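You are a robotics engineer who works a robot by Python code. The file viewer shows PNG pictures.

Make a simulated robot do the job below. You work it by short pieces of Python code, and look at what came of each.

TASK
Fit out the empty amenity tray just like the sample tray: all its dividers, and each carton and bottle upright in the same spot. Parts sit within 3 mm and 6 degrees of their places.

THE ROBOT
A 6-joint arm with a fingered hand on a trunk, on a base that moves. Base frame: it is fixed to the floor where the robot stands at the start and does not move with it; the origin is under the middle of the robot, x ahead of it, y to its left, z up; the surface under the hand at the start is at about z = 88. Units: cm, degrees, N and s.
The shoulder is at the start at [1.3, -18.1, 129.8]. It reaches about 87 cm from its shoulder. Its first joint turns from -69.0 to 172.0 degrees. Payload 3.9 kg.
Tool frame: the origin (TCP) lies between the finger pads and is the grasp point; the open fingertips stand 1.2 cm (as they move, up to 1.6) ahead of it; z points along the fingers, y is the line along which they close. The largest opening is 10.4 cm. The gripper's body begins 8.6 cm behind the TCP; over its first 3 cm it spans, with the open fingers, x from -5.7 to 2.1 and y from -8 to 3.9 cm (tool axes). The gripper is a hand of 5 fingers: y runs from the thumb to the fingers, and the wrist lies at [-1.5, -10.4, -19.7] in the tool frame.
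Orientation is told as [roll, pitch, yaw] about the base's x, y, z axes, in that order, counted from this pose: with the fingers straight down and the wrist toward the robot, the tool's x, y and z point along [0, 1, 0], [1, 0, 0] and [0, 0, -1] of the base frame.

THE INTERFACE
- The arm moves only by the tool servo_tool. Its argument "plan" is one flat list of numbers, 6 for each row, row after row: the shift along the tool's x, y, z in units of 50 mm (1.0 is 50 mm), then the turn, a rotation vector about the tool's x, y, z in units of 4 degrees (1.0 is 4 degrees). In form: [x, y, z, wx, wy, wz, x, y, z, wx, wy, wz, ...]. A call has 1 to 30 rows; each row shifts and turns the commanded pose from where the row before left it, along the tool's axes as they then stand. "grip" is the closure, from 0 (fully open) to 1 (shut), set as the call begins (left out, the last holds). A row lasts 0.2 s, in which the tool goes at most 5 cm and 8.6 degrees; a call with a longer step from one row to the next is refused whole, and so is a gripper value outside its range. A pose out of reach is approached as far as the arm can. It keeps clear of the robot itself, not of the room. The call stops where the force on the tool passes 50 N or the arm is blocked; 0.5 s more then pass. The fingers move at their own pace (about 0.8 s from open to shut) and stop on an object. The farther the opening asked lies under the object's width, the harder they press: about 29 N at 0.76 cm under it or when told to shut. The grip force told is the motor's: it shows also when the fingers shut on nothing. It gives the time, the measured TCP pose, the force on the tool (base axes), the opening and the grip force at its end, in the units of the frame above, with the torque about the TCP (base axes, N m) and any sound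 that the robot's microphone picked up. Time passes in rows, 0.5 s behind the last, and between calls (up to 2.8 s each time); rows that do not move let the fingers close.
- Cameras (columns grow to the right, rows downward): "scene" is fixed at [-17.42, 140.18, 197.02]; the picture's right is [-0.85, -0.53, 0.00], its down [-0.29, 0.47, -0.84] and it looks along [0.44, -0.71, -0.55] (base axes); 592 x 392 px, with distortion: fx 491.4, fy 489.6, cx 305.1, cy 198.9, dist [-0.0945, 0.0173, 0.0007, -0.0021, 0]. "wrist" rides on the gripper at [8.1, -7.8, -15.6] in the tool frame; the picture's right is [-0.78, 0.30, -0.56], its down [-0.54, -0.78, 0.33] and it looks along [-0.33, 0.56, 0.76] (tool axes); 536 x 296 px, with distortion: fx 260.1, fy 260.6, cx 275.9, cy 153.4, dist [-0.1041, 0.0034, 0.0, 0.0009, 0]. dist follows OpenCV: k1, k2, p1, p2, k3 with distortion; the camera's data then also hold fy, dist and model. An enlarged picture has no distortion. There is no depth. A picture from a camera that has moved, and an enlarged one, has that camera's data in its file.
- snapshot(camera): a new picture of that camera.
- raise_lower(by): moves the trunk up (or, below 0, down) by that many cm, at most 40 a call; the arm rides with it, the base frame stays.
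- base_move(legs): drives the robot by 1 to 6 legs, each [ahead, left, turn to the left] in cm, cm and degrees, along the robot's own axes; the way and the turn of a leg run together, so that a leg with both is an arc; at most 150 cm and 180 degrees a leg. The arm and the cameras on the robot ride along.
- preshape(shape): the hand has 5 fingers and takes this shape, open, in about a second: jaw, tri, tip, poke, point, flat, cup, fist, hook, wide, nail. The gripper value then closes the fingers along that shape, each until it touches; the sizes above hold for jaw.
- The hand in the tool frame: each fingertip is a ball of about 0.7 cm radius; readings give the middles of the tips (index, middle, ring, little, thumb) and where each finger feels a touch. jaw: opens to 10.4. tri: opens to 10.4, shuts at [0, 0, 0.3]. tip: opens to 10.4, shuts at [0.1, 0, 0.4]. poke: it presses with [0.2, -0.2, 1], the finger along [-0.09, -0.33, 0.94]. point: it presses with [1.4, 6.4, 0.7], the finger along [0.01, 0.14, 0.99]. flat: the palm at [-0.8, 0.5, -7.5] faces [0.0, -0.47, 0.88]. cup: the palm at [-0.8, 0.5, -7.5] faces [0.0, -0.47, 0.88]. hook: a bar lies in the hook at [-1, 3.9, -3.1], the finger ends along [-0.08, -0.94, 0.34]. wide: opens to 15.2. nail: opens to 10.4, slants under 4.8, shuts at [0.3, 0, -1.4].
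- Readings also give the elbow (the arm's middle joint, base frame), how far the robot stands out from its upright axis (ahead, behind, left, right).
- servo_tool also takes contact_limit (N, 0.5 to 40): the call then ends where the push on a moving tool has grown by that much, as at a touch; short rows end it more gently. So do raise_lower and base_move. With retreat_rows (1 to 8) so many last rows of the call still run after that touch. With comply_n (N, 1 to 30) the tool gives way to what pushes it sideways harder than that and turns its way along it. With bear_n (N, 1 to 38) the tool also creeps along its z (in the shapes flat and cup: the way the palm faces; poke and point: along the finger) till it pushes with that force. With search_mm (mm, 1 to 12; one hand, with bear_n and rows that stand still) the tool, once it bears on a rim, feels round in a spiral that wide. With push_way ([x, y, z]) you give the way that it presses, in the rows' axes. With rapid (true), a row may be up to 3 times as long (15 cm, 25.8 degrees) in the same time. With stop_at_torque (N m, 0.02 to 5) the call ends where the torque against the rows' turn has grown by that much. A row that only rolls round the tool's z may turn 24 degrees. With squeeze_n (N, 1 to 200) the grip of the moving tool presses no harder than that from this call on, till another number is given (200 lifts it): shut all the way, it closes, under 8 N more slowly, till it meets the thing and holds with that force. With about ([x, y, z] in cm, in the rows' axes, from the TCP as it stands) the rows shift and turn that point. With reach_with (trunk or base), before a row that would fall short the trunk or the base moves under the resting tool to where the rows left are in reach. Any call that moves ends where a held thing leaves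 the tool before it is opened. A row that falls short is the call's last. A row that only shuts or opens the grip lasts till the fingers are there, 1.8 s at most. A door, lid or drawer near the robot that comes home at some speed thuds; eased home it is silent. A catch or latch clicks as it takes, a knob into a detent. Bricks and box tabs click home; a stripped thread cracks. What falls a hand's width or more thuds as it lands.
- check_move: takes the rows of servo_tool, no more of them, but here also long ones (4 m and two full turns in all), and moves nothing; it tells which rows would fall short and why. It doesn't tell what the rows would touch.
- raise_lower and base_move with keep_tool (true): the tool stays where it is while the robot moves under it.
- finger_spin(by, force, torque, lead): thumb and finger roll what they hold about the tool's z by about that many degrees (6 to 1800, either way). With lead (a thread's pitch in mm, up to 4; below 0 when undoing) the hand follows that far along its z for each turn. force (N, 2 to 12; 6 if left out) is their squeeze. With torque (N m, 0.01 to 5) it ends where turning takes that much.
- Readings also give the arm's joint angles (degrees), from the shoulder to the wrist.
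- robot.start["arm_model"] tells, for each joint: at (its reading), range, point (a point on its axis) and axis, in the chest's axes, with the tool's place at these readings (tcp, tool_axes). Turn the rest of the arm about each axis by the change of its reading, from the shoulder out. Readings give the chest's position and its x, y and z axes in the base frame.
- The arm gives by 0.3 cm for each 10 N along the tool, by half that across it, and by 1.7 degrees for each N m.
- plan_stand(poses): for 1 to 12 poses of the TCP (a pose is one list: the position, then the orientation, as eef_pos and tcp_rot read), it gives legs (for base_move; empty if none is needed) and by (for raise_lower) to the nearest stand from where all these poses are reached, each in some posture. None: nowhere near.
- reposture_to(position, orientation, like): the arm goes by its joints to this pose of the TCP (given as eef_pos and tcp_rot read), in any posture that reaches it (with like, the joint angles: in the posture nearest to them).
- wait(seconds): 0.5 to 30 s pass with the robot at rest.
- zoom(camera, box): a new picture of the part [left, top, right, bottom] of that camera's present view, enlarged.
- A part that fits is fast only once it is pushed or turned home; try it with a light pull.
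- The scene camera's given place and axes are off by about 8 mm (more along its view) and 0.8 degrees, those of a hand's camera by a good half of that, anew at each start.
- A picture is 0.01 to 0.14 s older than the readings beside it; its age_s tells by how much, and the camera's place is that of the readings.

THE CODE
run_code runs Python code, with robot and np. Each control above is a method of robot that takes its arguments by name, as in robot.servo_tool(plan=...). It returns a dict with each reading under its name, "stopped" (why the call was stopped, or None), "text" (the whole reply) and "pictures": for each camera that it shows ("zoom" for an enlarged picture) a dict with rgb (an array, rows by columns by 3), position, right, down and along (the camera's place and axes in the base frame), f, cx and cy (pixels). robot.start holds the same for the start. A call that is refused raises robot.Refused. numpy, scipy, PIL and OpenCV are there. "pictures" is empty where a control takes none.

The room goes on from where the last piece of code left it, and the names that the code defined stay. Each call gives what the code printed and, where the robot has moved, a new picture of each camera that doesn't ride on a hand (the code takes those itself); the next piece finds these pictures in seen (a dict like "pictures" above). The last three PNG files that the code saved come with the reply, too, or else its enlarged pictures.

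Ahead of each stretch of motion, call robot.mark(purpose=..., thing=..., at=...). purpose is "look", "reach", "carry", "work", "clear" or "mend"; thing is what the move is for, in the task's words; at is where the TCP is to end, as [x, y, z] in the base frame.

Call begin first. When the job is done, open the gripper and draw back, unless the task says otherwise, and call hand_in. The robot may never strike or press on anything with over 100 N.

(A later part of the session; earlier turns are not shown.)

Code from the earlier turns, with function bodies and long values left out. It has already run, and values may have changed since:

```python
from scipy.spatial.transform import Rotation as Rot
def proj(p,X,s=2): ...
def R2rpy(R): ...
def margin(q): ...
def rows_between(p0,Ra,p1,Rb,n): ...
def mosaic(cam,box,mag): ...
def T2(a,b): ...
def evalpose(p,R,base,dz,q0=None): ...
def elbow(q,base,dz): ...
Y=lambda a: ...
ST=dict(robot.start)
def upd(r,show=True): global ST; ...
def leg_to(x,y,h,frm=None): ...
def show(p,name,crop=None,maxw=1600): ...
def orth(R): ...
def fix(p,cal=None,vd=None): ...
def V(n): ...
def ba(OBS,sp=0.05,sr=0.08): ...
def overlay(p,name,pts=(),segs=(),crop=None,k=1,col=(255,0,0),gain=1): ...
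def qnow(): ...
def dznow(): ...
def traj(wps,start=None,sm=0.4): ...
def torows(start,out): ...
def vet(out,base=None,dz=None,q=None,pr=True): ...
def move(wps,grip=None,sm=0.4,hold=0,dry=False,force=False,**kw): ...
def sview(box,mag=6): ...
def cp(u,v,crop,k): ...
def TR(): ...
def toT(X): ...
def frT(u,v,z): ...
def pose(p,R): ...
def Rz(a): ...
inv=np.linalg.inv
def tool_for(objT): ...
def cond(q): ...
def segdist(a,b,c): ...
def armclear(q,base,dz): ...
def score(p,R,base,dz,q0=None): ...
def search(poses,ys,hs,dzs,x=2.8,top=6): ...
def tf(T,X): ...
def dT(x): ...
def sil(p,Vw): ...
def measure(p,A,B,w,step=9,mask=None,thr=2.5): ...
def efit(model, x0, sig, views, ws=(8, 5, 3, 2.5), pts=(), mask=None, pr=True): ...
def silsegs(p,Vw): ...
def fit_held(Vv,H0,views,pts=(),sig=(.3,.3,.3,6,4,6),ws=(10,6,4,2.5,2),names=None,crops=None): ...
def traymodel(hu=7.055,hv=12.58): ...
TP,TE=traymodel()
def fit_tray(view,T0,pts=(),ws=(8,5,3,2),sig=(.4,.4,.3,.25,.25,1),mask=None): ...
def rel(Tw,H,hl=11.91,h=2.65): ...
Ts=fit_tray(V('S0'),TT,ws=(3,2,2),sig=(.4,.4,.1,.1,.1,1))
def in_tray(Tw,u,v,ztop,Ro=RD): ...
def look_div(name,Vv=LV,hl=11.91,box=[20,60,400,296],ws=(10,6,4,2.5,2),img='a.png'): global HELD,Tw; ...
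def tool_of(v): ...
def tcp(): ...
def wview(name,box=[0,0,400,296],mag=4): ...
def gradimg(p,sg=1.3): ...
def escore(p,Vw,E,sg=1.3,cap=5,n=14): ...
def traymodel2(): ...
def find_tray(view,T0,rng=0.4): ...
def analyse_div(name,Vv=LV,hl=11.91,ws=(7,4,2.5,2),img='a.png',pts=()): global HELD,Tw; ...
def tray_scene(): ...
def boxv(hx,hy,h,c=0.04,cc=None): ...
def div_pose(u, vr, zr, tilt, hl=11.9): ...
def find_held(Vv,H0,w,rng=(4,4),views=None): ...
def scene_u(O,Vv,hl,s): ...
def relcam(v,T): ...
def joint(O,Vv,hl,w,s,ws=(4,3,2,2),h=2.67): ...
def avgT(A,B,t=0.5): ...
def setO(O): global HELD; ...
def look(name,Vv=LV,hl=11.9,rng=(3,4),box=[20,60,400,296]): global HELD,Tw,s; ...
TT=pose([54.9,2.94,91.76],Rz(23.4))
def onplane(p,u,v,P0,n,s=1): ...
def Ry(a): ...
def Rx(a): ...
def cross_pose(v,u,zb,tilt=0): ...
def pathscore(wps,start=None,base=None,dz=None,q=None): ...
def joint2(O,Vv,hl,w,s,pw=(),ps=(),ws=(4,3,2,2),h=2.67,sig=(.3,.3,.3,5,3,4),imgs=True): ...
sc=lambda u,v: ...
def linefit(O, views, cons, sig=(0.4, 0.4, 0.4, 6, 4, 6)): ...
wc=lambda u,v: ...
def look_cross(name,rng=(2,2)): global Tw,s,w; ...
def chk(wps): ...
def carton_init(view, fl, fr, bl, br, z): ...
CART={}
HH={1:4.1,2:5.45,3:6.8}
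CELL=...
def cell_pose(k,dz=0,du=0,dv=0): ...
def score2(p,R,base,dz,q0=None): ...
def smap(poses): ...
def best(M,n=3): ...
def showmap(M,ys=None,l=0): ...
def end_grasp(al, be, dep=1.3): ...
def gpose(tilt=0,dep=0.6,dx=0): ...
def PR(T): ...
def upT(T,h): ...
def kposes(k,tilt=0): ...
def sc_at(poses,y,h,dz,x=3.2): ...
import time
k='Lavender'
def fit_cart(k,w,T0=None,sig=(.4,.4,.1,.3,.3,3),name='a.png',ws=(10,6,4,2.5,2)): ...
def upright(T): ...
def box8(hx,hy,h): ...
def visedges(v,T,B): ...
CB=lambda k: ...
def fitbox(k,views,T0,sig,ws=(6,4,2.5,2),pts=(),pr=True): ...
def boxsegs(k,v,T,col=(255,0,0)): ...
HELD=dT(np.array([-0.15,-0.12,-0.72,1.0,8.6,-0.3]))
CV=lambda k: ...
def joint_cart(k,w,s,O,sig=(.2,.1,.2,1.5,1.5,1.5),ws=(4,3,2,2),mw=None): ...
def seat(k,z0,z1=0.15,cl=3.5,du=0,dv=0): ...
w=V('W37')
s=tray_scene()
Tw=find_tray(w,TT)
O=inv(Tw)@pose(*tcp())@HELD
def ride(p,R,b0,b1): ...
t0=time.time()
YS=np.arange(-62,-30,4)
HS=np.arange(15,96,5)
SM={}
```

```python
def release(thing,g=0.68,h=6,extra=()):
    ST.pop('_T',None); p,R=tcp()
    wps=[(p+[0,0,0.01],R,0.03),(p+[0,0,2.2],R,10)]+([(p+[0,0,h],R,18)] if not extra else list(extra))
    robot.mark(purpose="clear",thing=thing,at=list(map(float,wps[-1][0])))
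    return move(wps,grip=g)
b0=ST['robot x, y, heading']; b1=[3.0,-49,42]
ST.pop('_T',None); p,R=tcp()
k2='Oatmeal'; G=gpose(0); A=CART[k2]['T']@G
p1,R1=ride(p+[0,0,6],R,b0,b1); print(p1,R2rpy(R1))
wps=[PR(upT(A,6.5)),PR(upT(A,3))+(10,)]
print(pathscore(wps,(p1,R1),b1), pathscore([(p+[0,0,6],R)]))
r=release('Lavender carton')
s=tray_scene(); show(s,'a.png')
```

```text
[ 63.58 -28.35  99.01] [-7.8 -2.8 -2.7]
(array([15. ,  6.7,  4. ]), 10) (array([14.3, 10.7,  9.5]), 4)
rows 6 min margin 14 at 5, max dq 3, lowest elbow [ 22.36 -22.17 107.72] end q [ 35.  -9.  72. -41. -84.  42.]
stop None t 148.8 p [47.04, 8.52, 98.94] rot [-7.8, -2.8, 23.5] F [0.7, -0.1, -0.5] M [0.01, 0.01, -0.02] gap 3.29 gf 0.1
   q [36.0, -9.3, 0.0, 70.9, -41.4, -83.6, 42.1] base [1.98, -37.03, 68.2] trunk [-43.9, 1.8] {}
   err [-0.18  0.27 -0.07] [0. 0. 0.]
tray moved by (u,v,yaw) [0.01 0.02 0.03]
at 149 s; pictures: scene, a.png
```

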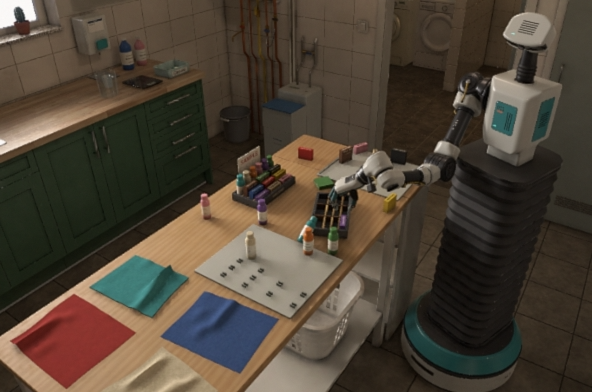

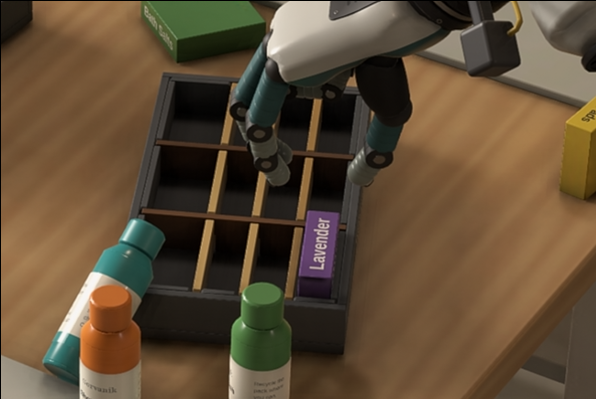

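```python
k='Oatmeal'
robot.mark(purpose="reach",thing="Oatmeal carton",at=list(map(float,A[:3,3])))
r=upd(robot.base_move(legs=[leg_to(*b1)]))
wps=[PR(upT(A,6.5)),PR(upT(A,3))+(10,)]
print(chk(wps),pathscore(wps))
assert pathscore(wps)[0][2]>1.5
r=move(wps,grip=0.58)
def fit_cart(k,w,T0=None,sig=(.4,.4,.1,.2,.2,3),name='a.png',ws=(14,10,6,4,2.5,2)):
    T0=CART[k]['T'] if T0 is None else T0; Vv=CV(k)
    c=sorted([(escore(w,tf(T0@dT(np.array([a,b,0,0,0,g])),Vv),sil(w,tf(T0,Vv)),2.2,5,n=24),a,b,g) for a in np.arange(-.6,.61,.12) for b in np.arange(-.6,.61,.12) for g in (-3,-1.5,0,1.5,3)],reverse=True)
    _,a,b,g=c[0]; T1=T0@dT(np.array([a,b,0,0,0,g]))
    x=efit(lambda x:(tf(T1@dT(x),Vv),None),np.zeros(6),sig,[w],ws=(5,3,2)); T=T1@dT(x); print('coarse',np.round([a,b,g],2),'dx',x.round(2),'T',T[:3,3].round(2),R2rpy(T[:3,:3]).round(1),'pic-eef',(ST['_T'][:3,3]-ST['eef_pos']).round(2))
    uv=proj(w,tf(T,Vv),1); cx,cy=uv.mean(0).astype(int); H_,W_=w['rgb'].shape[:2]
    overlay(w,name,segs=silsegs(w,tf(T,Vv)),gain=1.4,crop=(max(0,cx-550),max(0,cy-450),min(W_,cx+450),min(H_,cy+350)),k=1.2)
    return T
wview('W38',[60,60,400,296]); w=V('W38'); T1=fit_cart(k,w)
```

```text
stop None t 151.1 p [63.38, -28.55, 98.97] rot [-7.7, -2.8, -3.1] F [-0.2, -0.9, 1.1] M [0.03, -0.01, -0.02] gap 3.29 gf 0.0
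   q [36.1, -9.2, 0.0, 70.8, -41.3, -83.5, 42.1] base [2.3, -49.25, 41.7] trunk [-43.9, 1.8] {}
every row is in reach (array([15.1,  7.1,  4.4]), 10)
rows 10 min margin 15 at 0, max dq 13, lowest elbow [ 28.21 -59.31 103.3 ] end q [ -1.  33. 115.  19. -76.  25.]
stop None t 154.1 p [59.87, -47.4, 95.72] rot [-0.1, 0.1, 29.9] F [-0.5, 0.1, -0.5] M [0.01, -0.01, -0.01] gap 4.16 gf 0.0
   q [-0.1, 30.9, 0.0, 115.4, 18.0, -77.6, 24.0] base [2.3, -49.25, 41.7] trunk [-43.9, 1.8] {}
   err [0.22 0.26 0.07] [-0.14  0.04 -0.04]
fit [(84, 0.1, 0.94)] []
coarse [ 0.   -0.12  1.5 ] dx [ 0.06  0.02  0.03 -0.61 -0.27 -1.02] T [ 59.53 -47.66  92.92] [-0.3 -0.6 29.5] pic-eef [-0.07  0.02 -0.12]
at 154 s; pictures: scene, a.png
```

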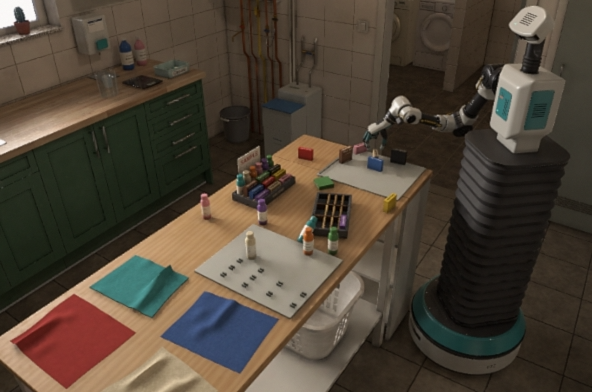

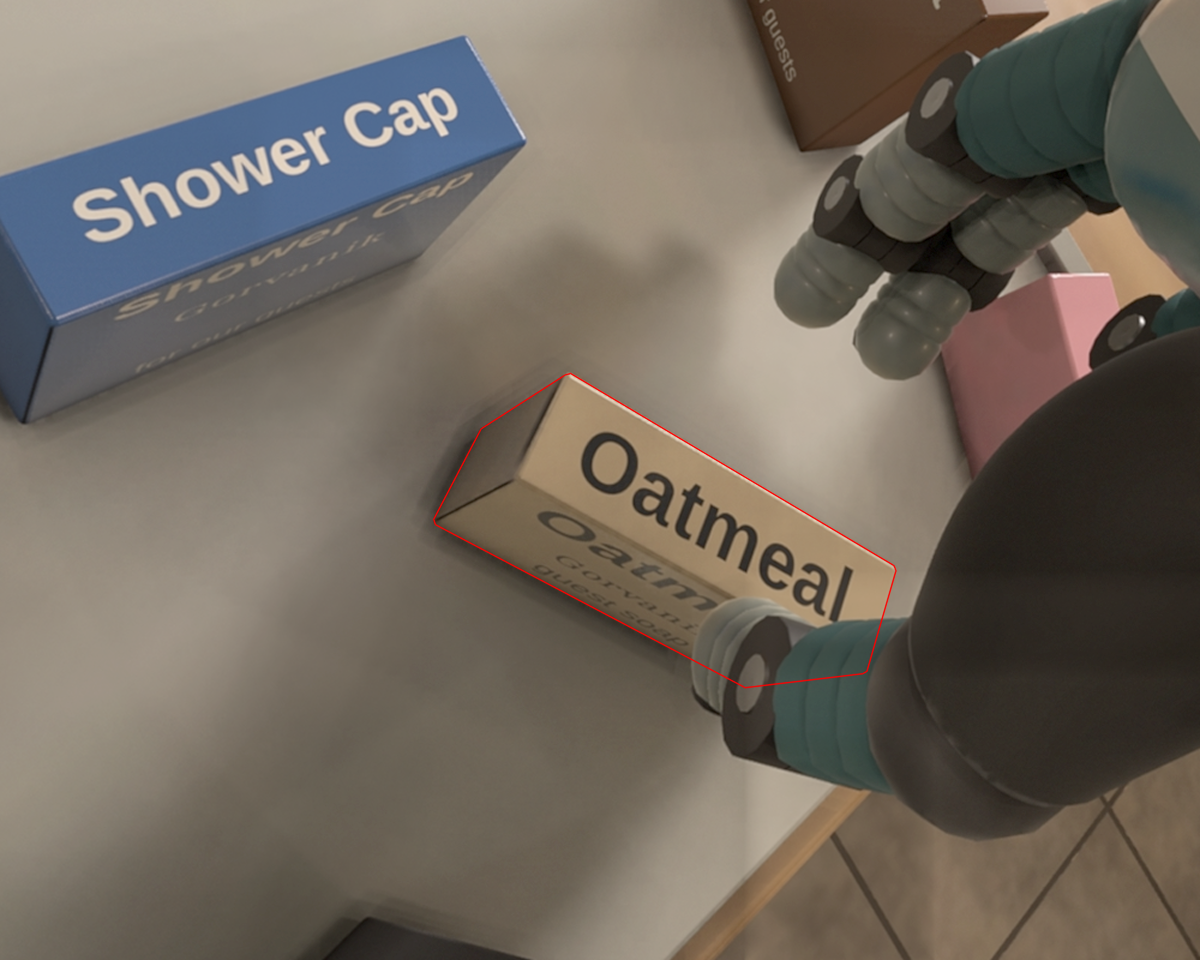

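```python
def Hnom(tilt=0,z=-0.36): return dT(np.array([0,-0.08,z,2.2,0,0]))@pose([0,0,0],Ry(-tilt))
def grasp(k,T1,tilt=0,z=-0.36,g=0.64,sq=10):
    global HELD
    T1u=upright(T1); HELD=Hnom(tilt,z); A=T1u@inv(HELD)
    r=move([PR(A)+(8,)],grip=g)
    r=upd(robot.servo_tool(plan=[0]*6,grip=1.0,squeeze_n=sq)); print(r['touch'])
    assert 1.1<r['finger_gap']<2.3
    return A
def held_fit(k,name):
    global HELD
    wview(name,[100,100,400,296]); w=V(name); Tt=pose(*tcp()); Vv=CV(k)
    c=sorted([(escore(w,tf(Tt@HELD@dT(np.array([a,b,z,0,0,0])),Vv),sil(w,tf(Tt@HELD,Vv)),2.2,5,n=24),a,b,z) for a in np.arange(-.4,.41,.1) for b in (-.15,-.07,0,.07,.15) for z in np.arange(-.4,.41,.1)],reverse=True)
    H0=HELD@dT(np.array(list(c[0][1:])+[0,0,0]))
    HELD=fit_held(Vv,H0,[w],sig=(.15,.08,.15,1,1.5,1.5),ws=(5,3,2)); return w
A=grasp(k,T1)
ST.pop('_T',None); p,R=tcp()
robot.mark(purpose="carry",thing="Oatmeal carton",at=list(map(float,tool_for(TT@cell_pose(k))[0])))
r=move([(p+[0,0,2,],R,12),(p+[0,0,7.2],R,18)])
w=held_fit(k,'W39'); overlay(w,'a.png',segs=silsegs(w,tf(pose(*tcp())@HELD,CV(k))),gain=1.4,crop=(350,150,1100,700),k=1.3)
ST.pop('_T',None); p,R=tcp(); b0=ST['robot x, y, heading']
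B0=tool_for(TT@cell_pose(k,dz=2.68+1.0)); B1=tool_for(TT@cell_pose(k,dz=2.68+3.2))
for h in (60,63,66,70):
    b1=[b0[0],b0[1],h]; print(h,pathscore([B1+(20,),B0+(8,),tool_for(TT@cell_pose(k))],ride(p,R,b0,b1),b1))
```

```text
rows 4 min margin 30 at 0, max dq 3, lowest elbow [ 26.79 -73.38 104.84] end q [ -4.  29. 112.  15. -69.  24.]
stop None t 155.2 p [59.62, -47.97, 92.56] rot [0.2, -1.9, 29.5] F [-0.2, 0.1, 0.4] M [-0.01, -0.01, 0.0] gap 3.78 gf 0.0
   q [-4.1, 29.4, 0.0, 113.2, 15.1, -70.0, 24.2] base [2.3, -49.25, 41.7] trunk [-43.9, 1.8] {}
   err [ 0.   -0.35 -0.01] [0.03 0.36 0.04]
stop None t 157.0 p [59.63, -47.98, 92.58] rot [0.2, -1.9, 29.5] F [0.4, 0.1, -0.3] M [-0.02, -0.02, -0.04] gap 1.52 gf 9.9
   q [-4.1, 29.4, 0.0, 113.2, 15.1, -70.0, 24.3] base [2.3, -49.25, 41.7] trunk [-43.9, 1.8] {'touch': [[0.87, 0.78, 0.38], [-0.95, 0.84, 0.44], None, None, [-0.04, -1.13, 0.29]]}
[[0.87, 0.78, 0.38], [-0.95, 0.84, 0.44], None, None, [-0.04, -1.13, 0.29]]
rows 5 min margin 23 at 4, max dq 3, lowest elbow [ 27.23 -74.11 105.33] end q [ -2.  39. 121.  23. -78.  31.]
stop None t 158.7 p [59.6, -47.99, 99.78] rot [0.2, -1.9, 29.5] F [-0.2, -0.8, -0.8] M [0.02, -0.02, 0.01] gap 1.43 gf 9.8
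   q [-1.3, 37.4, 0.0, 122.1, 21.3, -80.0, 30.1] base [2.3, -49.25, 41.7] trunk [-43.9, 1.8] {'touch': [[0.82, 0.73, 0.41], [-0.89, 0.83, 0.4], None, None, [0.0, -1.3, 0.35]]}
   err [-0.03 -0.01  0.  ] [0. 0. 0.]
fit [(78, 0.12, 0.97)] []
held [ 0.1   0.02 -0.19] [-0.31  0.16 -0.57]
60 (array([10.8,  6. ,  3. ]), 13)
63 (array([13.7,  6.7,  3. ]), 12)
66 (array([16.6,  6.7,  2.9]), 11)
70 (array([20.7,  6.8,  2.9]), 10)
at 159 s; pictures: scene, a.png
```

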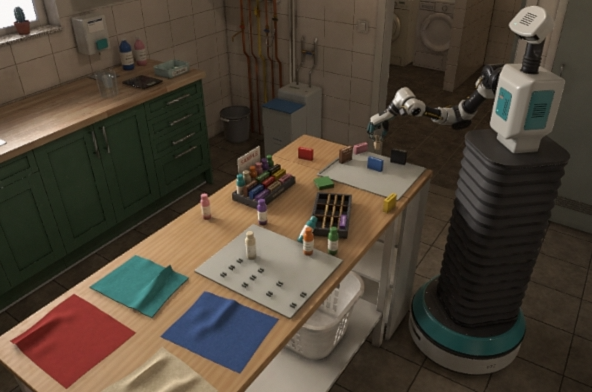

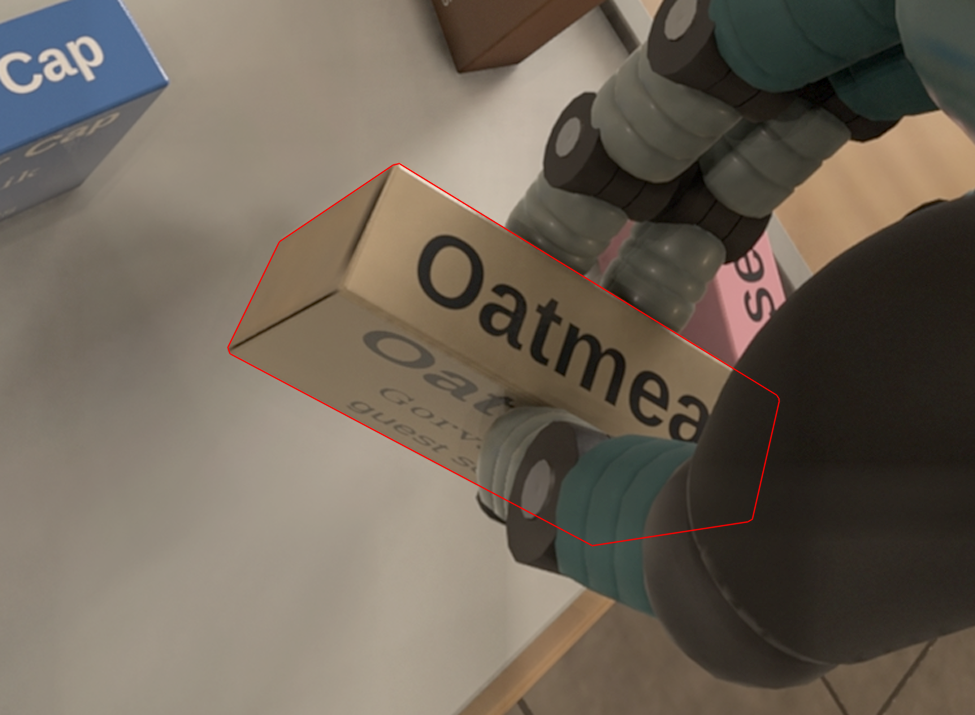

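```python
for h in (56,58,60,62,64):
    print(h,[(t,round(sc_at(kposes('Rose',t)[0],b0[1],h,3.9,b0[0]),2),round(sc_at(kposes('Rose',t)[1],b0[1],h,3.9,b0[0]),2)) for t in (0,-6,-12,-16)])
pk=kposes('Rose',-6)[0]
for h in (58,60,62,64):
    for p_,R_ in pk:
        s_,q=score2(p_,R_,[b0[0],b0[1],h],3.9); print(h,round(s_,2),q.round(0),round(margin(q)),round(cond(q),1),elbow(q,[b0[0],b0[1],h],3.9).round(0))
```

```text
56 [(0, -9, np.float64(1.17)), (-6, np.float64(-0.01), np.float64(1.05)), (-12, np.float64(0.72), np.float64(0.95)), (-16, np.float64(0.83), np.float64(0.89))]
58 [(0, -9, np.float64(1.37)), (-6, np.float64(0.28), np.float64(1.24)), (-12, np.float64(0.77), np.float64(1.14)), (-16, np.float64(0.85), np.float64(1.07))]
60 [(0, np.float64(-0.19), np.float64(1.58)), (-6, np.float64(0.62), np.float64(1.45)), (-12, np.float64(0.79), np.float64(1.33)), (-16, np.float64(0.77), np.float64(1.26))]
62 [(0, np.float64(0.14), np.float64(1.8)), (-6, np.float64(0.67), np.float64(1.65)), (-12, np.float64(0.7), np.float64(1.53)), (-16, np.float64(0.59), np.float64(1.46))]
64 [(0, np.float64(0.46), np.float64(2.03)), (-6, np.float64(0.69), np.float64(1.87)), (-12, np.float64(0.52), np.float64(1.74)), (-16, np.float64(0.31), np.float64(1.66))]
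58 0.54 [  33.   53.   40.   74. -109. -130.] 6 2.1 [ 48. -60. 119.]
58 0.28 [  26.   61.   56.   88. -112. -118.] 3 3.5 [ 48. -65. 121.]
60 0.62 [  27.   57.   43.   80. -107. -129.] 8 2.5 [ 48. -61. 119.]
60 0.64 [  20.   66.   58.   95. -109. -117.] 6 3.4 [ 48. -66. 122.]
62 0.67 [  21.   60.   46.   87. -105. -127.] 10 2.7 [ 48. -62. 119.]
62 0.79 [  12.   71.   59.  103. -104. -118.] 11 3.2 [ 49. -67. 124.]
64 0.69 [  14.   64.   48.   94. -102. -127.] 13 2.7 [ 49. -63. 120.]
64 0.69 [   3.   76.   59.  111.  -99. -120.] 16 2.8 [ 49. -67. 126.]
at 159 s; pictures: none, as the robot has not moved
```

```python
def hover_measure(k,name,box=[20,60,400,296],**kw):
    global w,s,Tw,O
    wview(name,box); w=V(name); s=tray_scene(); Tw=find_tray(w,TT)
    O=inv(Tw)@pose(*tcp())@HELD; O=joint_cart(k,w,s,O,**kw); setO(O); print('held',HELD[:3,3].round(2),Rot.from_matrix(HELD[:3,:3]).as_rotvec(degrees=True).round(1))
r=upd(robot.base_move(legs=[[0,0,61-ST['robot x, y, heading'][2]]]))
wps=[B1+(20,),B0+(8,)]; print(chk(wps),pathscore(wps))
r=move(wps)
hover_measure(k,'W40')
```

```text
stop None t 160.0 p [56.01, -29.16, 99.86] rot [0.2, -1.9, 48.6] F [-0.3, 1.4, -0.7] M [-0.02, -0.01, -0.02] gap 1.43 gf 10.3
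   q [-1.1, 37.2, 0.0, 122.0, 21.3, -80.1, 30.0] base [2.38, -48.83, 60.8] trunk [-43.9, 1.8] {'touch': [[0.87, 0.79, 0.36], [-0.83, 0.82, 0.45], None, None, [-0.05, -1.16, 0.32]]}
every row is in reach (array([11.5,  6.4,  3. ]), 12)
rows 12 min margin 12 at 9, max dq 11, lowest elbow [ 31.4  -51.96 103.4 ] end q [ 47. -11.  47. -35. -70.  49.]
stop None t 163.5 p [50.36, 0.63, 96.77] rot [0.0, 0.1, 22.9] F [-0.4, -0.5, -1.0] M [0.02, 0.01, 0.03] gap 1.42 gf 9.8
   q [47.3, -12.1, 0.0, 47.6, -35.5, -70.1, 49.5] base [2.38, -48.83, 60.8] trunk [-43.9, 1.8] {'touch': [[0.89, 0.79, 0.44], [-0.88, 0.8, 0.41], None, None, [-0.01, -1.25, 0.37]]}
   err [-0.01 -0.24  0.1 ] [ 0.23 -0.13  0.07]
tray moved by (u,v,yaw) [ 0.    0.02 -0.03]
tray 2.85 [54.93  2.97 91.68] [ 0.02 -0.06 23.44]
fit [(80, 0.11, 0.95), (22, 0.43, 0.91)] []
dx [ 0.05 -0.09 -0.18 -0.33 -0.41  0.51] | +end bottom [-0.2   3.33  1.14]  -end bottom [-0.24 -3.67  1.19]  top mid [-0.25 -0.14  5.26]
held [ 0.16 -0.08 -0.37] [-0.6 -0.3 -0.1]
at 164 s; pictures: scene, a.png, b.png
```

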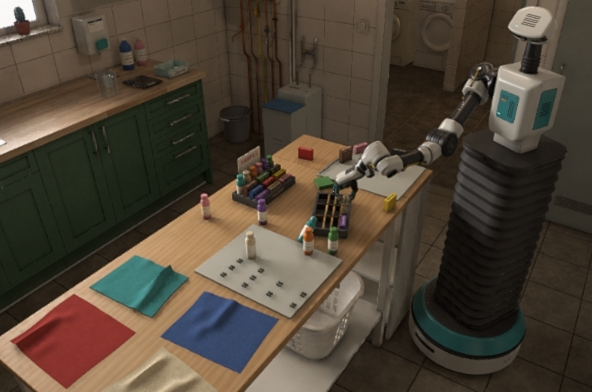

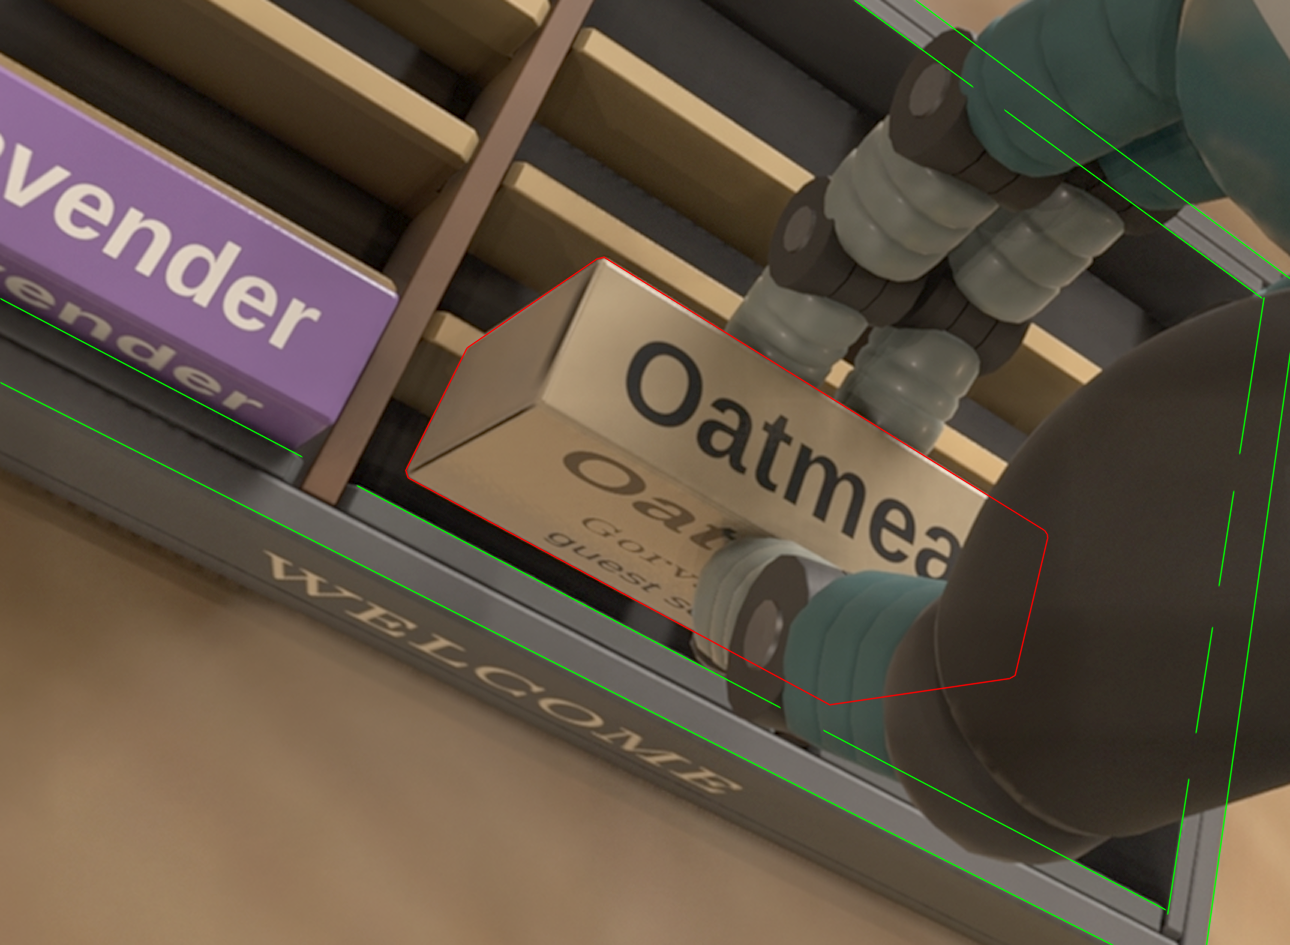

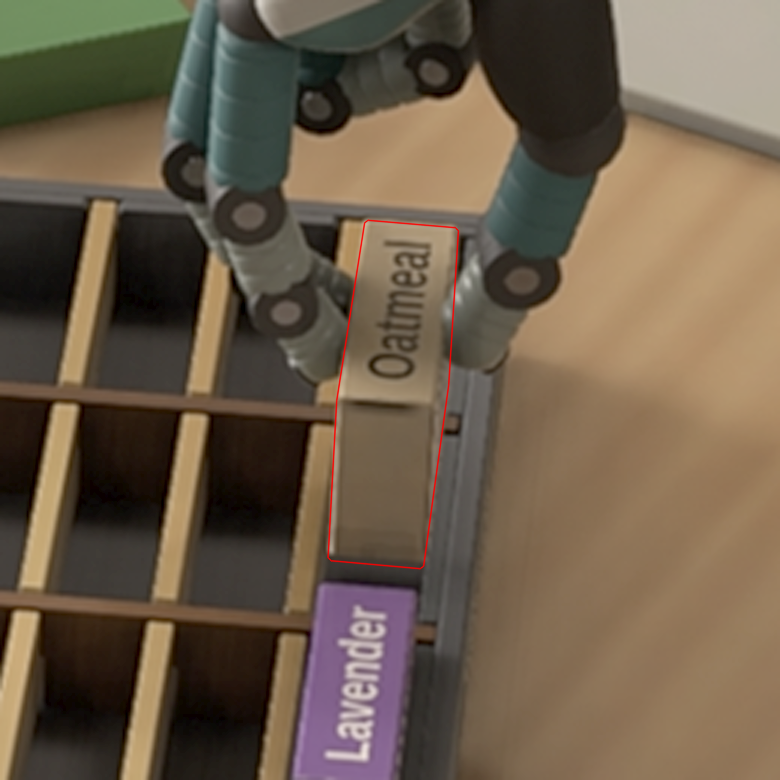

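```python
def after_seat(k,name):
    global w,s,Tw,O
    wview(name,[20,60,400,296]); w=V(name); s=tray_scene(); Tw=find_tray(w,TT)
    O=inv(Tw)@pose(*tcp())@HELD; d=O[:3,3]-cell_pose(k)[:3,3]; print('offset from seat',d.round(2))
    overlay(relcam(w,Tw),'a.png',segs=boxsegs(k,relcam(w,Tw),O),gain=1.5,crop=(600,300,1600,1000),k=0.9)
    overlay(relcam(s,Ts),'b.png',gain=1.5,k=1.5); return d
r=seat(k,0.8,0.1)
d=after_seat(k,'W41')
```

```text
rows 9 min margin 12 at 0, max dq 1, lowest elbow [ 26.   -31.05 113.72] end q [ 47. -11.  41. -35. -63.  53.]
stop None t 165.8 p [50.53, 1.01, 92.91] rot [0.3, 0.9, 23.0] F [-0.2, 0.6, -0.6] M [0.03, -0.02, 0.0] gap 1.42 gf 10.3
   q [48.4, -11.0, 0.0, 38.6, -35.7, -63.4, 53.8] base [2.38, -48.83, 60.8] trunk [-43.9, 1.8] {'touch': [[0.88, 0.79, 0.42], [-0.84, 0.76, 0.39], None, None, [-0.01, -1.21, 0.31]]}
   err [0.02 0.13 0.08] [-0.1   0.31 -0.38]
[[0.88, 0.79, 0.42], [-0.84, 0.76, 0.39], None, None, [-0.01, -1.21, 0.31]]
tray moved by (u,v,yaw) [0.   0.02 0.06]
tray 2.27 [54.86  3.05 91.75] [ 0.21  0.11 23.45]
offset from seat [ 0.07 -0.07 -0.05]
at 166 s; pictures: scene, a.png, b.png
```

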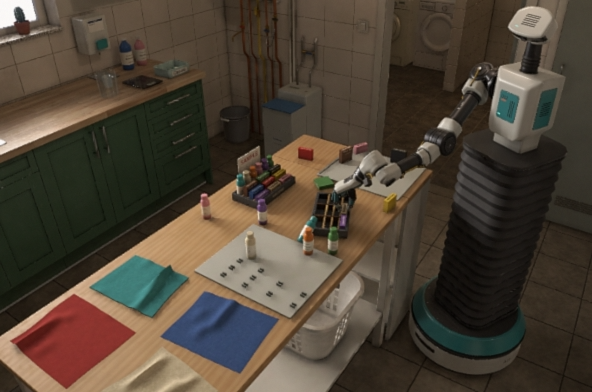

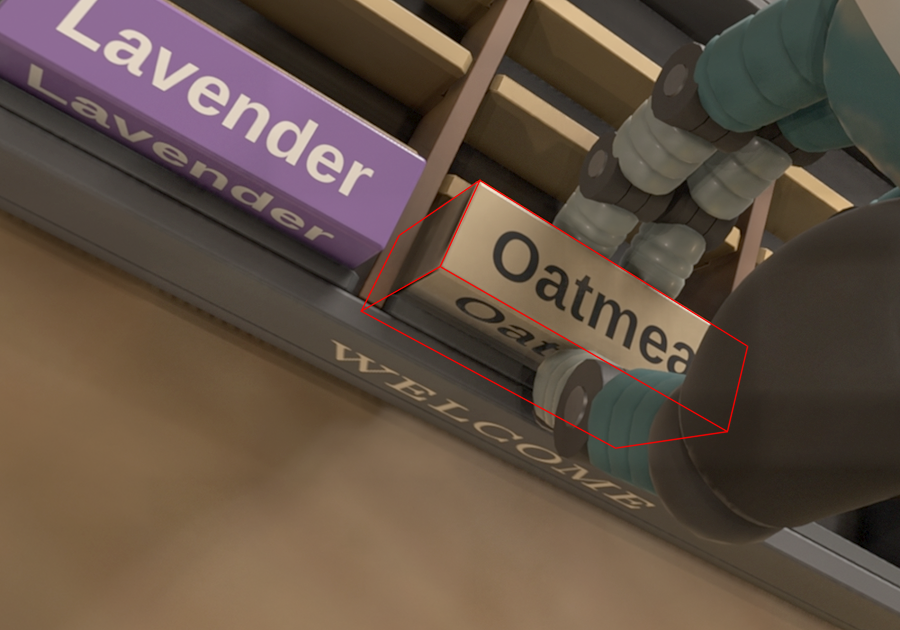

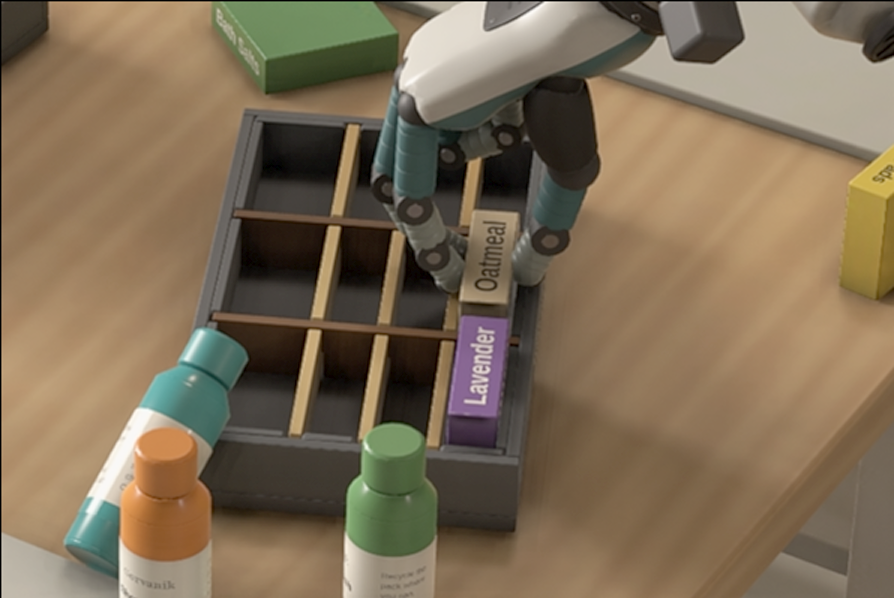

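```python
ST.pop('_T',None); p,R=tcp()
k2='Rose'; A=CART[k2]['T']@inv(Hnom(-10))
pre=[(p+[0,0,0.01],R,0.03),(p+[0,0,2.2],R,10)]
def via_search(pre,post,cands,start=None,base=None,top=5,q=None):
    res=[]
    for c in cands:
        sc,n=pathscore(pre+list(c)+post,start,base,None,q); res.append((round(float(min(sc[0]/10,sc[1]/4,sc[2]/3)),2),n,sc.tolist(),c))
    res.sort(key=lambda r:(-r[0],r[1]))
    for r_ in res[:top]: print(r_[:3],[(w_[0].round(1).tolist(),R2rpy(w_[1]).round(0).tolist()) for w_ in r_[3]])
    return res
post=[PR(upT(A,7))+(22,42),PR(upT(A,3))+(10,)]
c0=(p+[1,-2,6],Y(27),18)
cands=[[c0]]+[[c0,(np.array([x,y,z]),Y(yw)@Ry(-5),22,42)] for x,y in ((62,-24),(67,-22),(72,-24)) for z in (100,) for yw in (70,90,110)]
res=via_search(pre,post,cands)
print(chk(pre+res[0][3]+post))
```

```text
(0.75, 24, [10.1, 3.0, 4.4]) [([51.5, -1.0, 98.9], [0.0, 0.0, 27.0])]
(0.75, 24, [10.1, 3.0, 5.5]) [([51.5, -1.0, 98.9], [0.0, 0.0, 27.0]), ([62, -24, 100], [-5.0, 0.0, 90.0])]
(0.75, 24, [10.1, 3.0, 6.7]) [([51.5, -1.0, 98.9], [0.0, 0.0, 27.0]), ([67, -22, 100], [-5.0, 0.0, 70.0])]
(0.75, 24, [10.1, 3.0, 7.1]) [([51.5, -1.0, 98.9], [0.0, 0.0, 27.0]), ([67, -22, 100], [-5.0, 0.0, 90.0])]
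(0.75, 24, [10.1, 3.0, 7.8]) [([51.5, -1.0, 98.9], [0.0, 0.0, 27.0]), ([72, -24, 100], [-5.0, 0.0, 90.0])]
every row is in reach
at 166 s; pictures: scene
```

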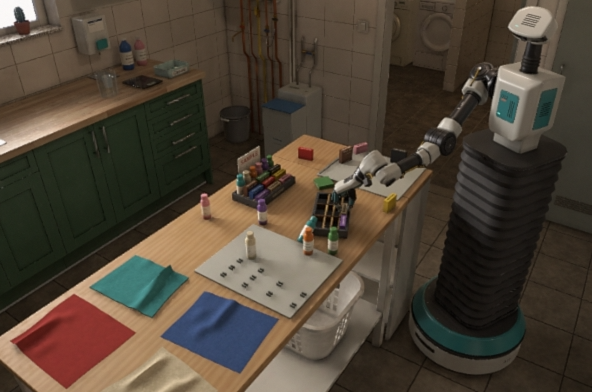

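```python
r=release('Oatmeal carton',g=0.62,h=4)
k='Rose'; ST.pop('_T',None); p,R=tcp()
robot.mark(purpose="reach",thing="Rose carton",at=list(map(float,A[:3,3])))
wps=[(p+[2.5,-6,2.6],Y(36),22,42)]+post
print(chk(wps),pathscore(wps))
r=move(wps,grip=0.58)
wview('W42',[60,60,400,296]); w=V('W42'); T1=fit_cart(k,w)
```

```text
rows 6 min margin 12 at 5, max dq 3, lowest elbow [ 26.12 -30.84 114.03] end q [ 48. -11.  47. -34. -70.  49.]
stop None t 168.3 p [50.31, 0.98, 96.73] rot [0.3, 0.9, 23.0] F [0.2, 0.0, 0.0] M [0.01, 0.0, 0.01] gap 4.02 gf 0.0
   q [48.4, -11.9, 0.0, 46.3, -34.5, -70.1, 49.5] base [2.38, -48.83, 60.8] trunk [-43.9, 1.8] {}
   err [-0.22 -0.03 -0.18] [0. 0. 0.]
every row is in reach (array([10.1,  3. ,  4.6]), 20)
rows 20 min margin 10 at 19, max dq 17, lowest elbow [ 34.04 -47.94 105.58] end q [  18.   64.   51.   96. -105. -126.]
stop None t 173.2 p [69.81, -51.38, 95.98] rot [-10.1, -2.0, 154.2] F [-0.6, -0.4, -0.5] M [0.0, 0.02, -0.04] gap 4.31 gf 0.1
   q [16.6, 65.0, 0.0, 54.3, 97.8, -104.0, -123.8] base [2.38, -48.83, 60.8] trunk [-43.9, 1.8] {}
   err [0.44 0.07 0.38] [ 0.01 -0.19  0.18]
fit [(99, 0.11, 0.93)] []
coarse [0.12 0.48 0.  ] dx [ 0.03 -0.07 -0.02 -0.85 -0.52 -0.35] T [ 69.   -51.5   92.97] [ -0.5  -0.8 154. ] pic-eef [ 0.17  0.03 -0.06]
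at 173 s; pictures: scene, a.png
```

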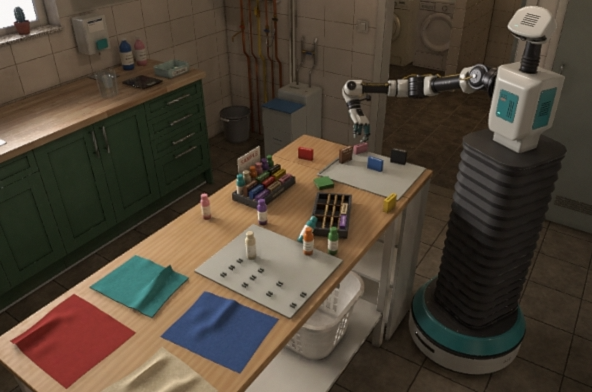

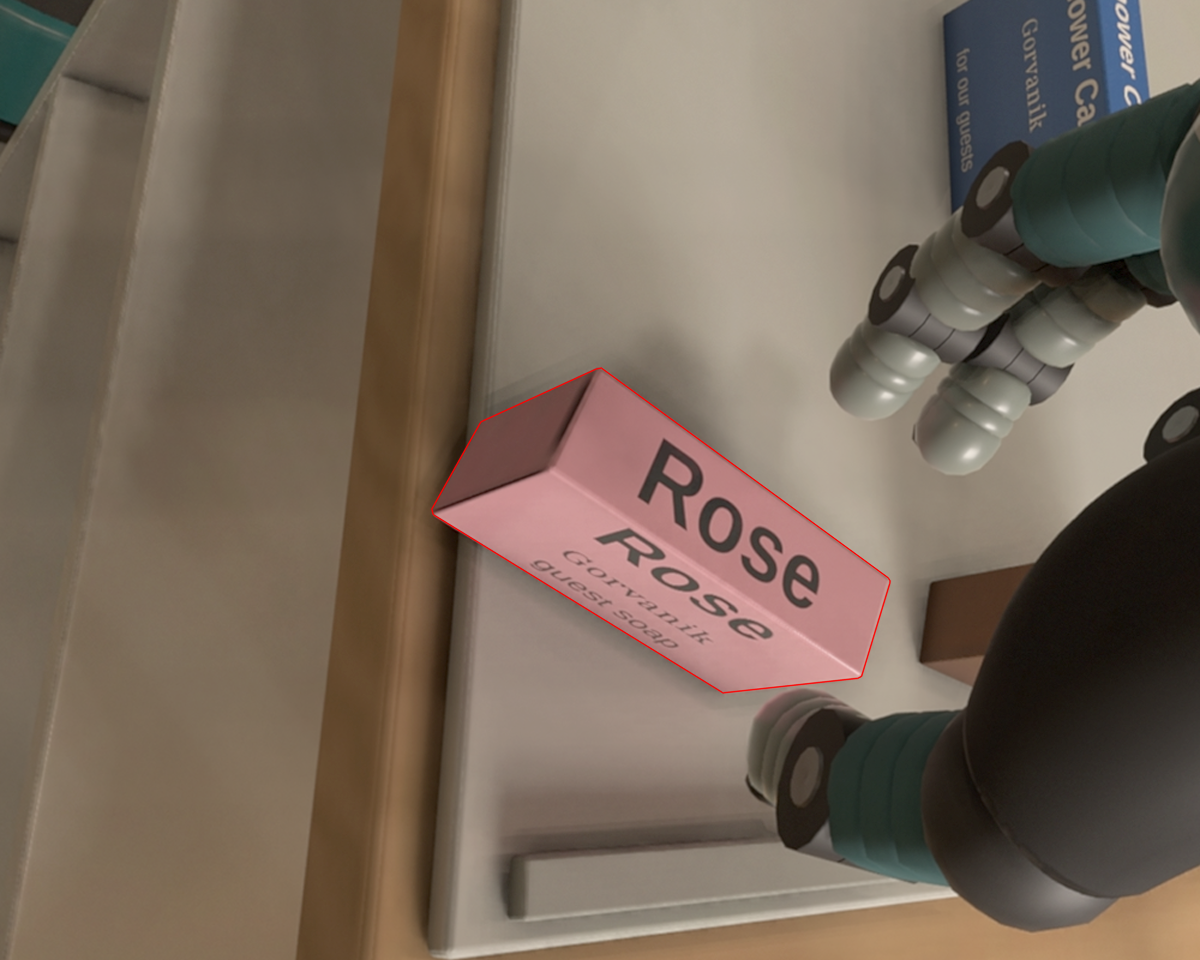

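```python
def Hnom(tilt=0,z=-0.36): return dT(np.array([0,-0.08,z,1.0,0,0]))@pose([0,0,0],Ry(-tilt))
A=grasp(k,T1,tilt=-10,z=-0.38)
w=held_fit(k,'W43'); overlay(w,'a.png',segs=silsegs(w,tf(pose(*tcp())@HELD,CV(k))),gain=1.4,crop=(350,150,1100,700),k=1.3)
ST.pop('_T',None); p,R=tcp()
B0=tool_for(TT@cell_pose(k,dz=2.68+1.0)); B1=tool_for(TT@cell_pose(k,dz=2.68+3.4))
wps=[(p+[0,0,2.5],R,12),(p+[-1,1.2,8.3],R,18),(np.array([62,-31,100.5]),Y(92)@Ry(-10),22,42),B1+(22,42),B0+(8,)]
print(chk(wps),pathscore(wps))
```

```text
rows 5 min margin 9 at 0, max dq 6, lowest elbow [ 47.68 -64.22 119.53] end q [  17.   61.   50.   93. -102. -129.]
stop None t 174.6 p [68.59, -51.53, 92.47] rot [-9.9, -1.0, 154.2] F [0.4, -0.5, -0.1] M [-0.01, 0.05, 0.0] gap 3.67 gf 0.0
   q [11.2, 63.8, 0.0, 56.6, 98.5, -99.1, -124.9] base [2.38, -48.83, 60.8] trunk [-43.9, 1.8] {}
   err [-0.36 -0.13 -0.13] [-0.08  0.06  0.05]
stop None t 176.0 p [68.62, -51.55, 92.47] rot [-9.9, -1.0, 154.1] F [-0.1, -0.8, 0.3] M [0.0, -0.01, 0.02] gap 1.48 gf 10.4
   q [11.2, 63.8, 0.0, 56.6, 98.5, -99.1, -124.9] base [2.38, -48.83, 60.8] trunk [-43.9, 1.8] {'touch': [[0.91, 0.99, 0.36], [-0.84, 1.04, 0.32], None, None, [-0.04, -1.03, 0.4]]}
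[[0.91, 0.99, 0.36], [-0.84, 1.04, 0.32], None, None, [-0.04, -1.03, 0.4]]
fit [(75, 0.27, 0.84)] []
held [-0.01 -0.36 -1.03] [ 0.69 10.53  0.32]
would fall short: row 7, 8, 9, 10, 11, 12, 13, 14, 15, 16, 17, 18, 19, 20 (row 7: the arm can't take that pose from this posture; short by 0.6 cm and 2.0 degrees; another (array([-99.,   0.,   0.]), 7)
at 176 s; pictures: scene, a.png
```

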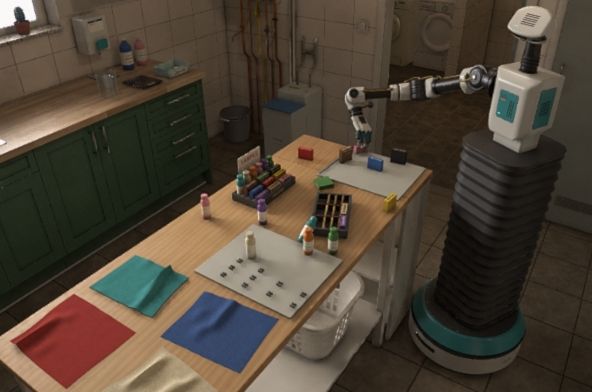

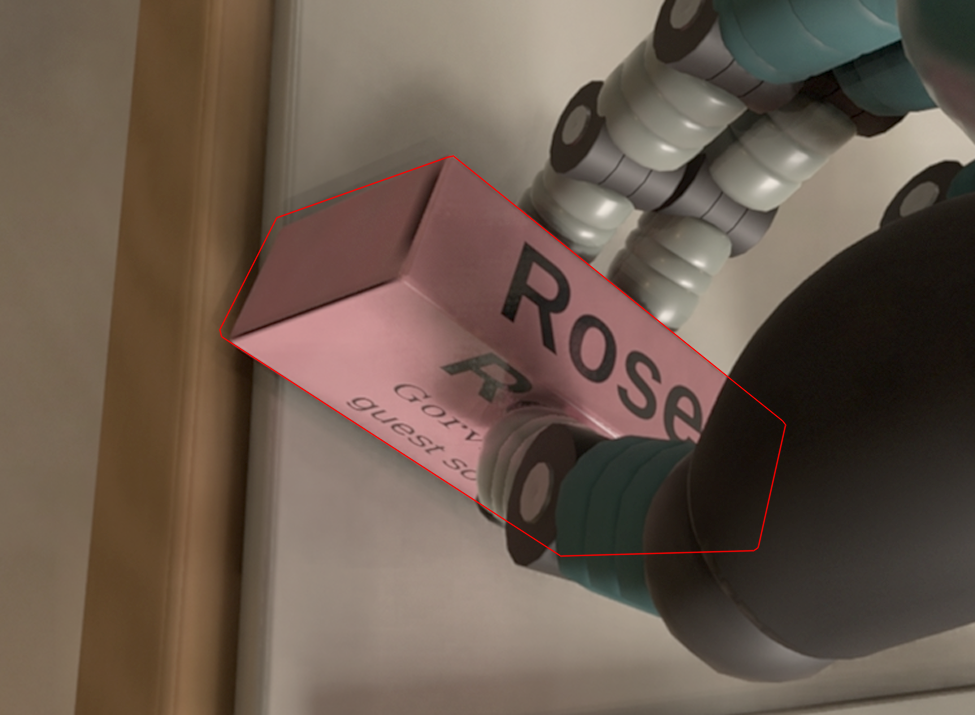

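```python
HELD=dT(np.array([-0.05,-0.08,-0.52,1.0,10.2,0]))
B0=tool_for(TT@cell_pose(k,dz=2.68+1.0)); B1=tool_for(TT@cell_pose(k,dz=2.68+3.4))
pre=[(p+[0,0,2.5],R,12),(p+[0.3,0.6,8.0],R,18)]; post=[B1+(22,42),B0+(8,)]
cands=[[(np.array([x,y,100.6]),Y(yw)@Ry(-10),22,42)] for x,y in ((64,-31),(67,-31),(69,-33)) for yw in (92,100,108)]
res=via_search(pre,post,cands)
print(chk(pre+res[0][3]+post))
```

```text
(0.82, 22, [14.0, 3.3, 4.4]) [([64.0, -31.0, 100.6], [-10.0, 0.0, 108.0])]
(0.82, 22, [14.0, 3.3, 4.9]) [([67.0, -31.0, 100.6], [-10.0, 0.0, 100.0])]
(0.82, 22, [14.0, 3.3, 4.9]) [([67.0, -31.0, 100.6], [-10.0, 0.0, 108.0])]
(0.82, 22, [14.0, 3.3, 4.8]) [([69.0, -33.0, 100.6], [-10.0, 0.0, 100.0])]
(0.82, 22, [14.0, 3.3, 5.0]) [([69.0, -33.0, 100.6], [-10.0, 0.0, 108.0])]
every row is in reach
at 176 s; pictures: scene
```

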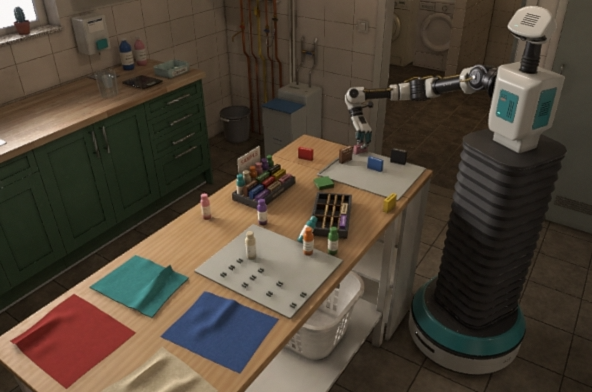

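```python
robot.mark(purpose="carry",thing="Rose carton",at=list(map(float,tool_for(TT@cell_pose(k))[0])))
r=move(pre+[(np.array([65.5,-31,100.6]),Y(105)@Ry(-10),22,42)]+post)
hover_measure(k,'W44')
```

```text
rows 22 min margin 14 at 0, max dq 15, lowest elbow [ 33.36 -46.68 105.63] end q [ 40.  -8.  59. -38. -76.  40.]
stop None t 181.6 p [53.48, -6.3, 96.23] rot [-10.3, -1.2, 23.7] F [-0.2, -0.1, -0.5] M [0.0, 0.0, 0.02] gap 1.45 gf 10.0
   q [40.5, -9.2, 0.0, 58.6, -39.5, -76.3, 39.8] base [2.38, -48.83, 60.8] trunk [-43.9, 1.8] {'touch': [[0.78, 1.03, 0.42], [-0.88, 1.04, 0.26], None, None, [0.1, -0.99, 0.31]]}
   err [-0.11  0.   -0.11] [-0.01 -0.23  0.21]
tray moved by (u,v,yaw) [-0.    0.02  0.01]
tray 1.66 [54.83  2.71 92.04] [-0.01  1.22 23.39]
fit [(80, 0.17, 0.95), (20, 0.47, 0.7)] []
dx [-0.01 -0.01 -0.23  1.15 -1.8   0.06] | +end bottom [-0.05  3.44  0.71]  -end bottom [-0.05 -3.56  0.96]  top mid [-0.07  0.08  4.93]
held [-0.1  -0.08 -0.74] [ 2.1  8.4 -0.1]
at 182 s; pictures: scene, a.png, b.png
```

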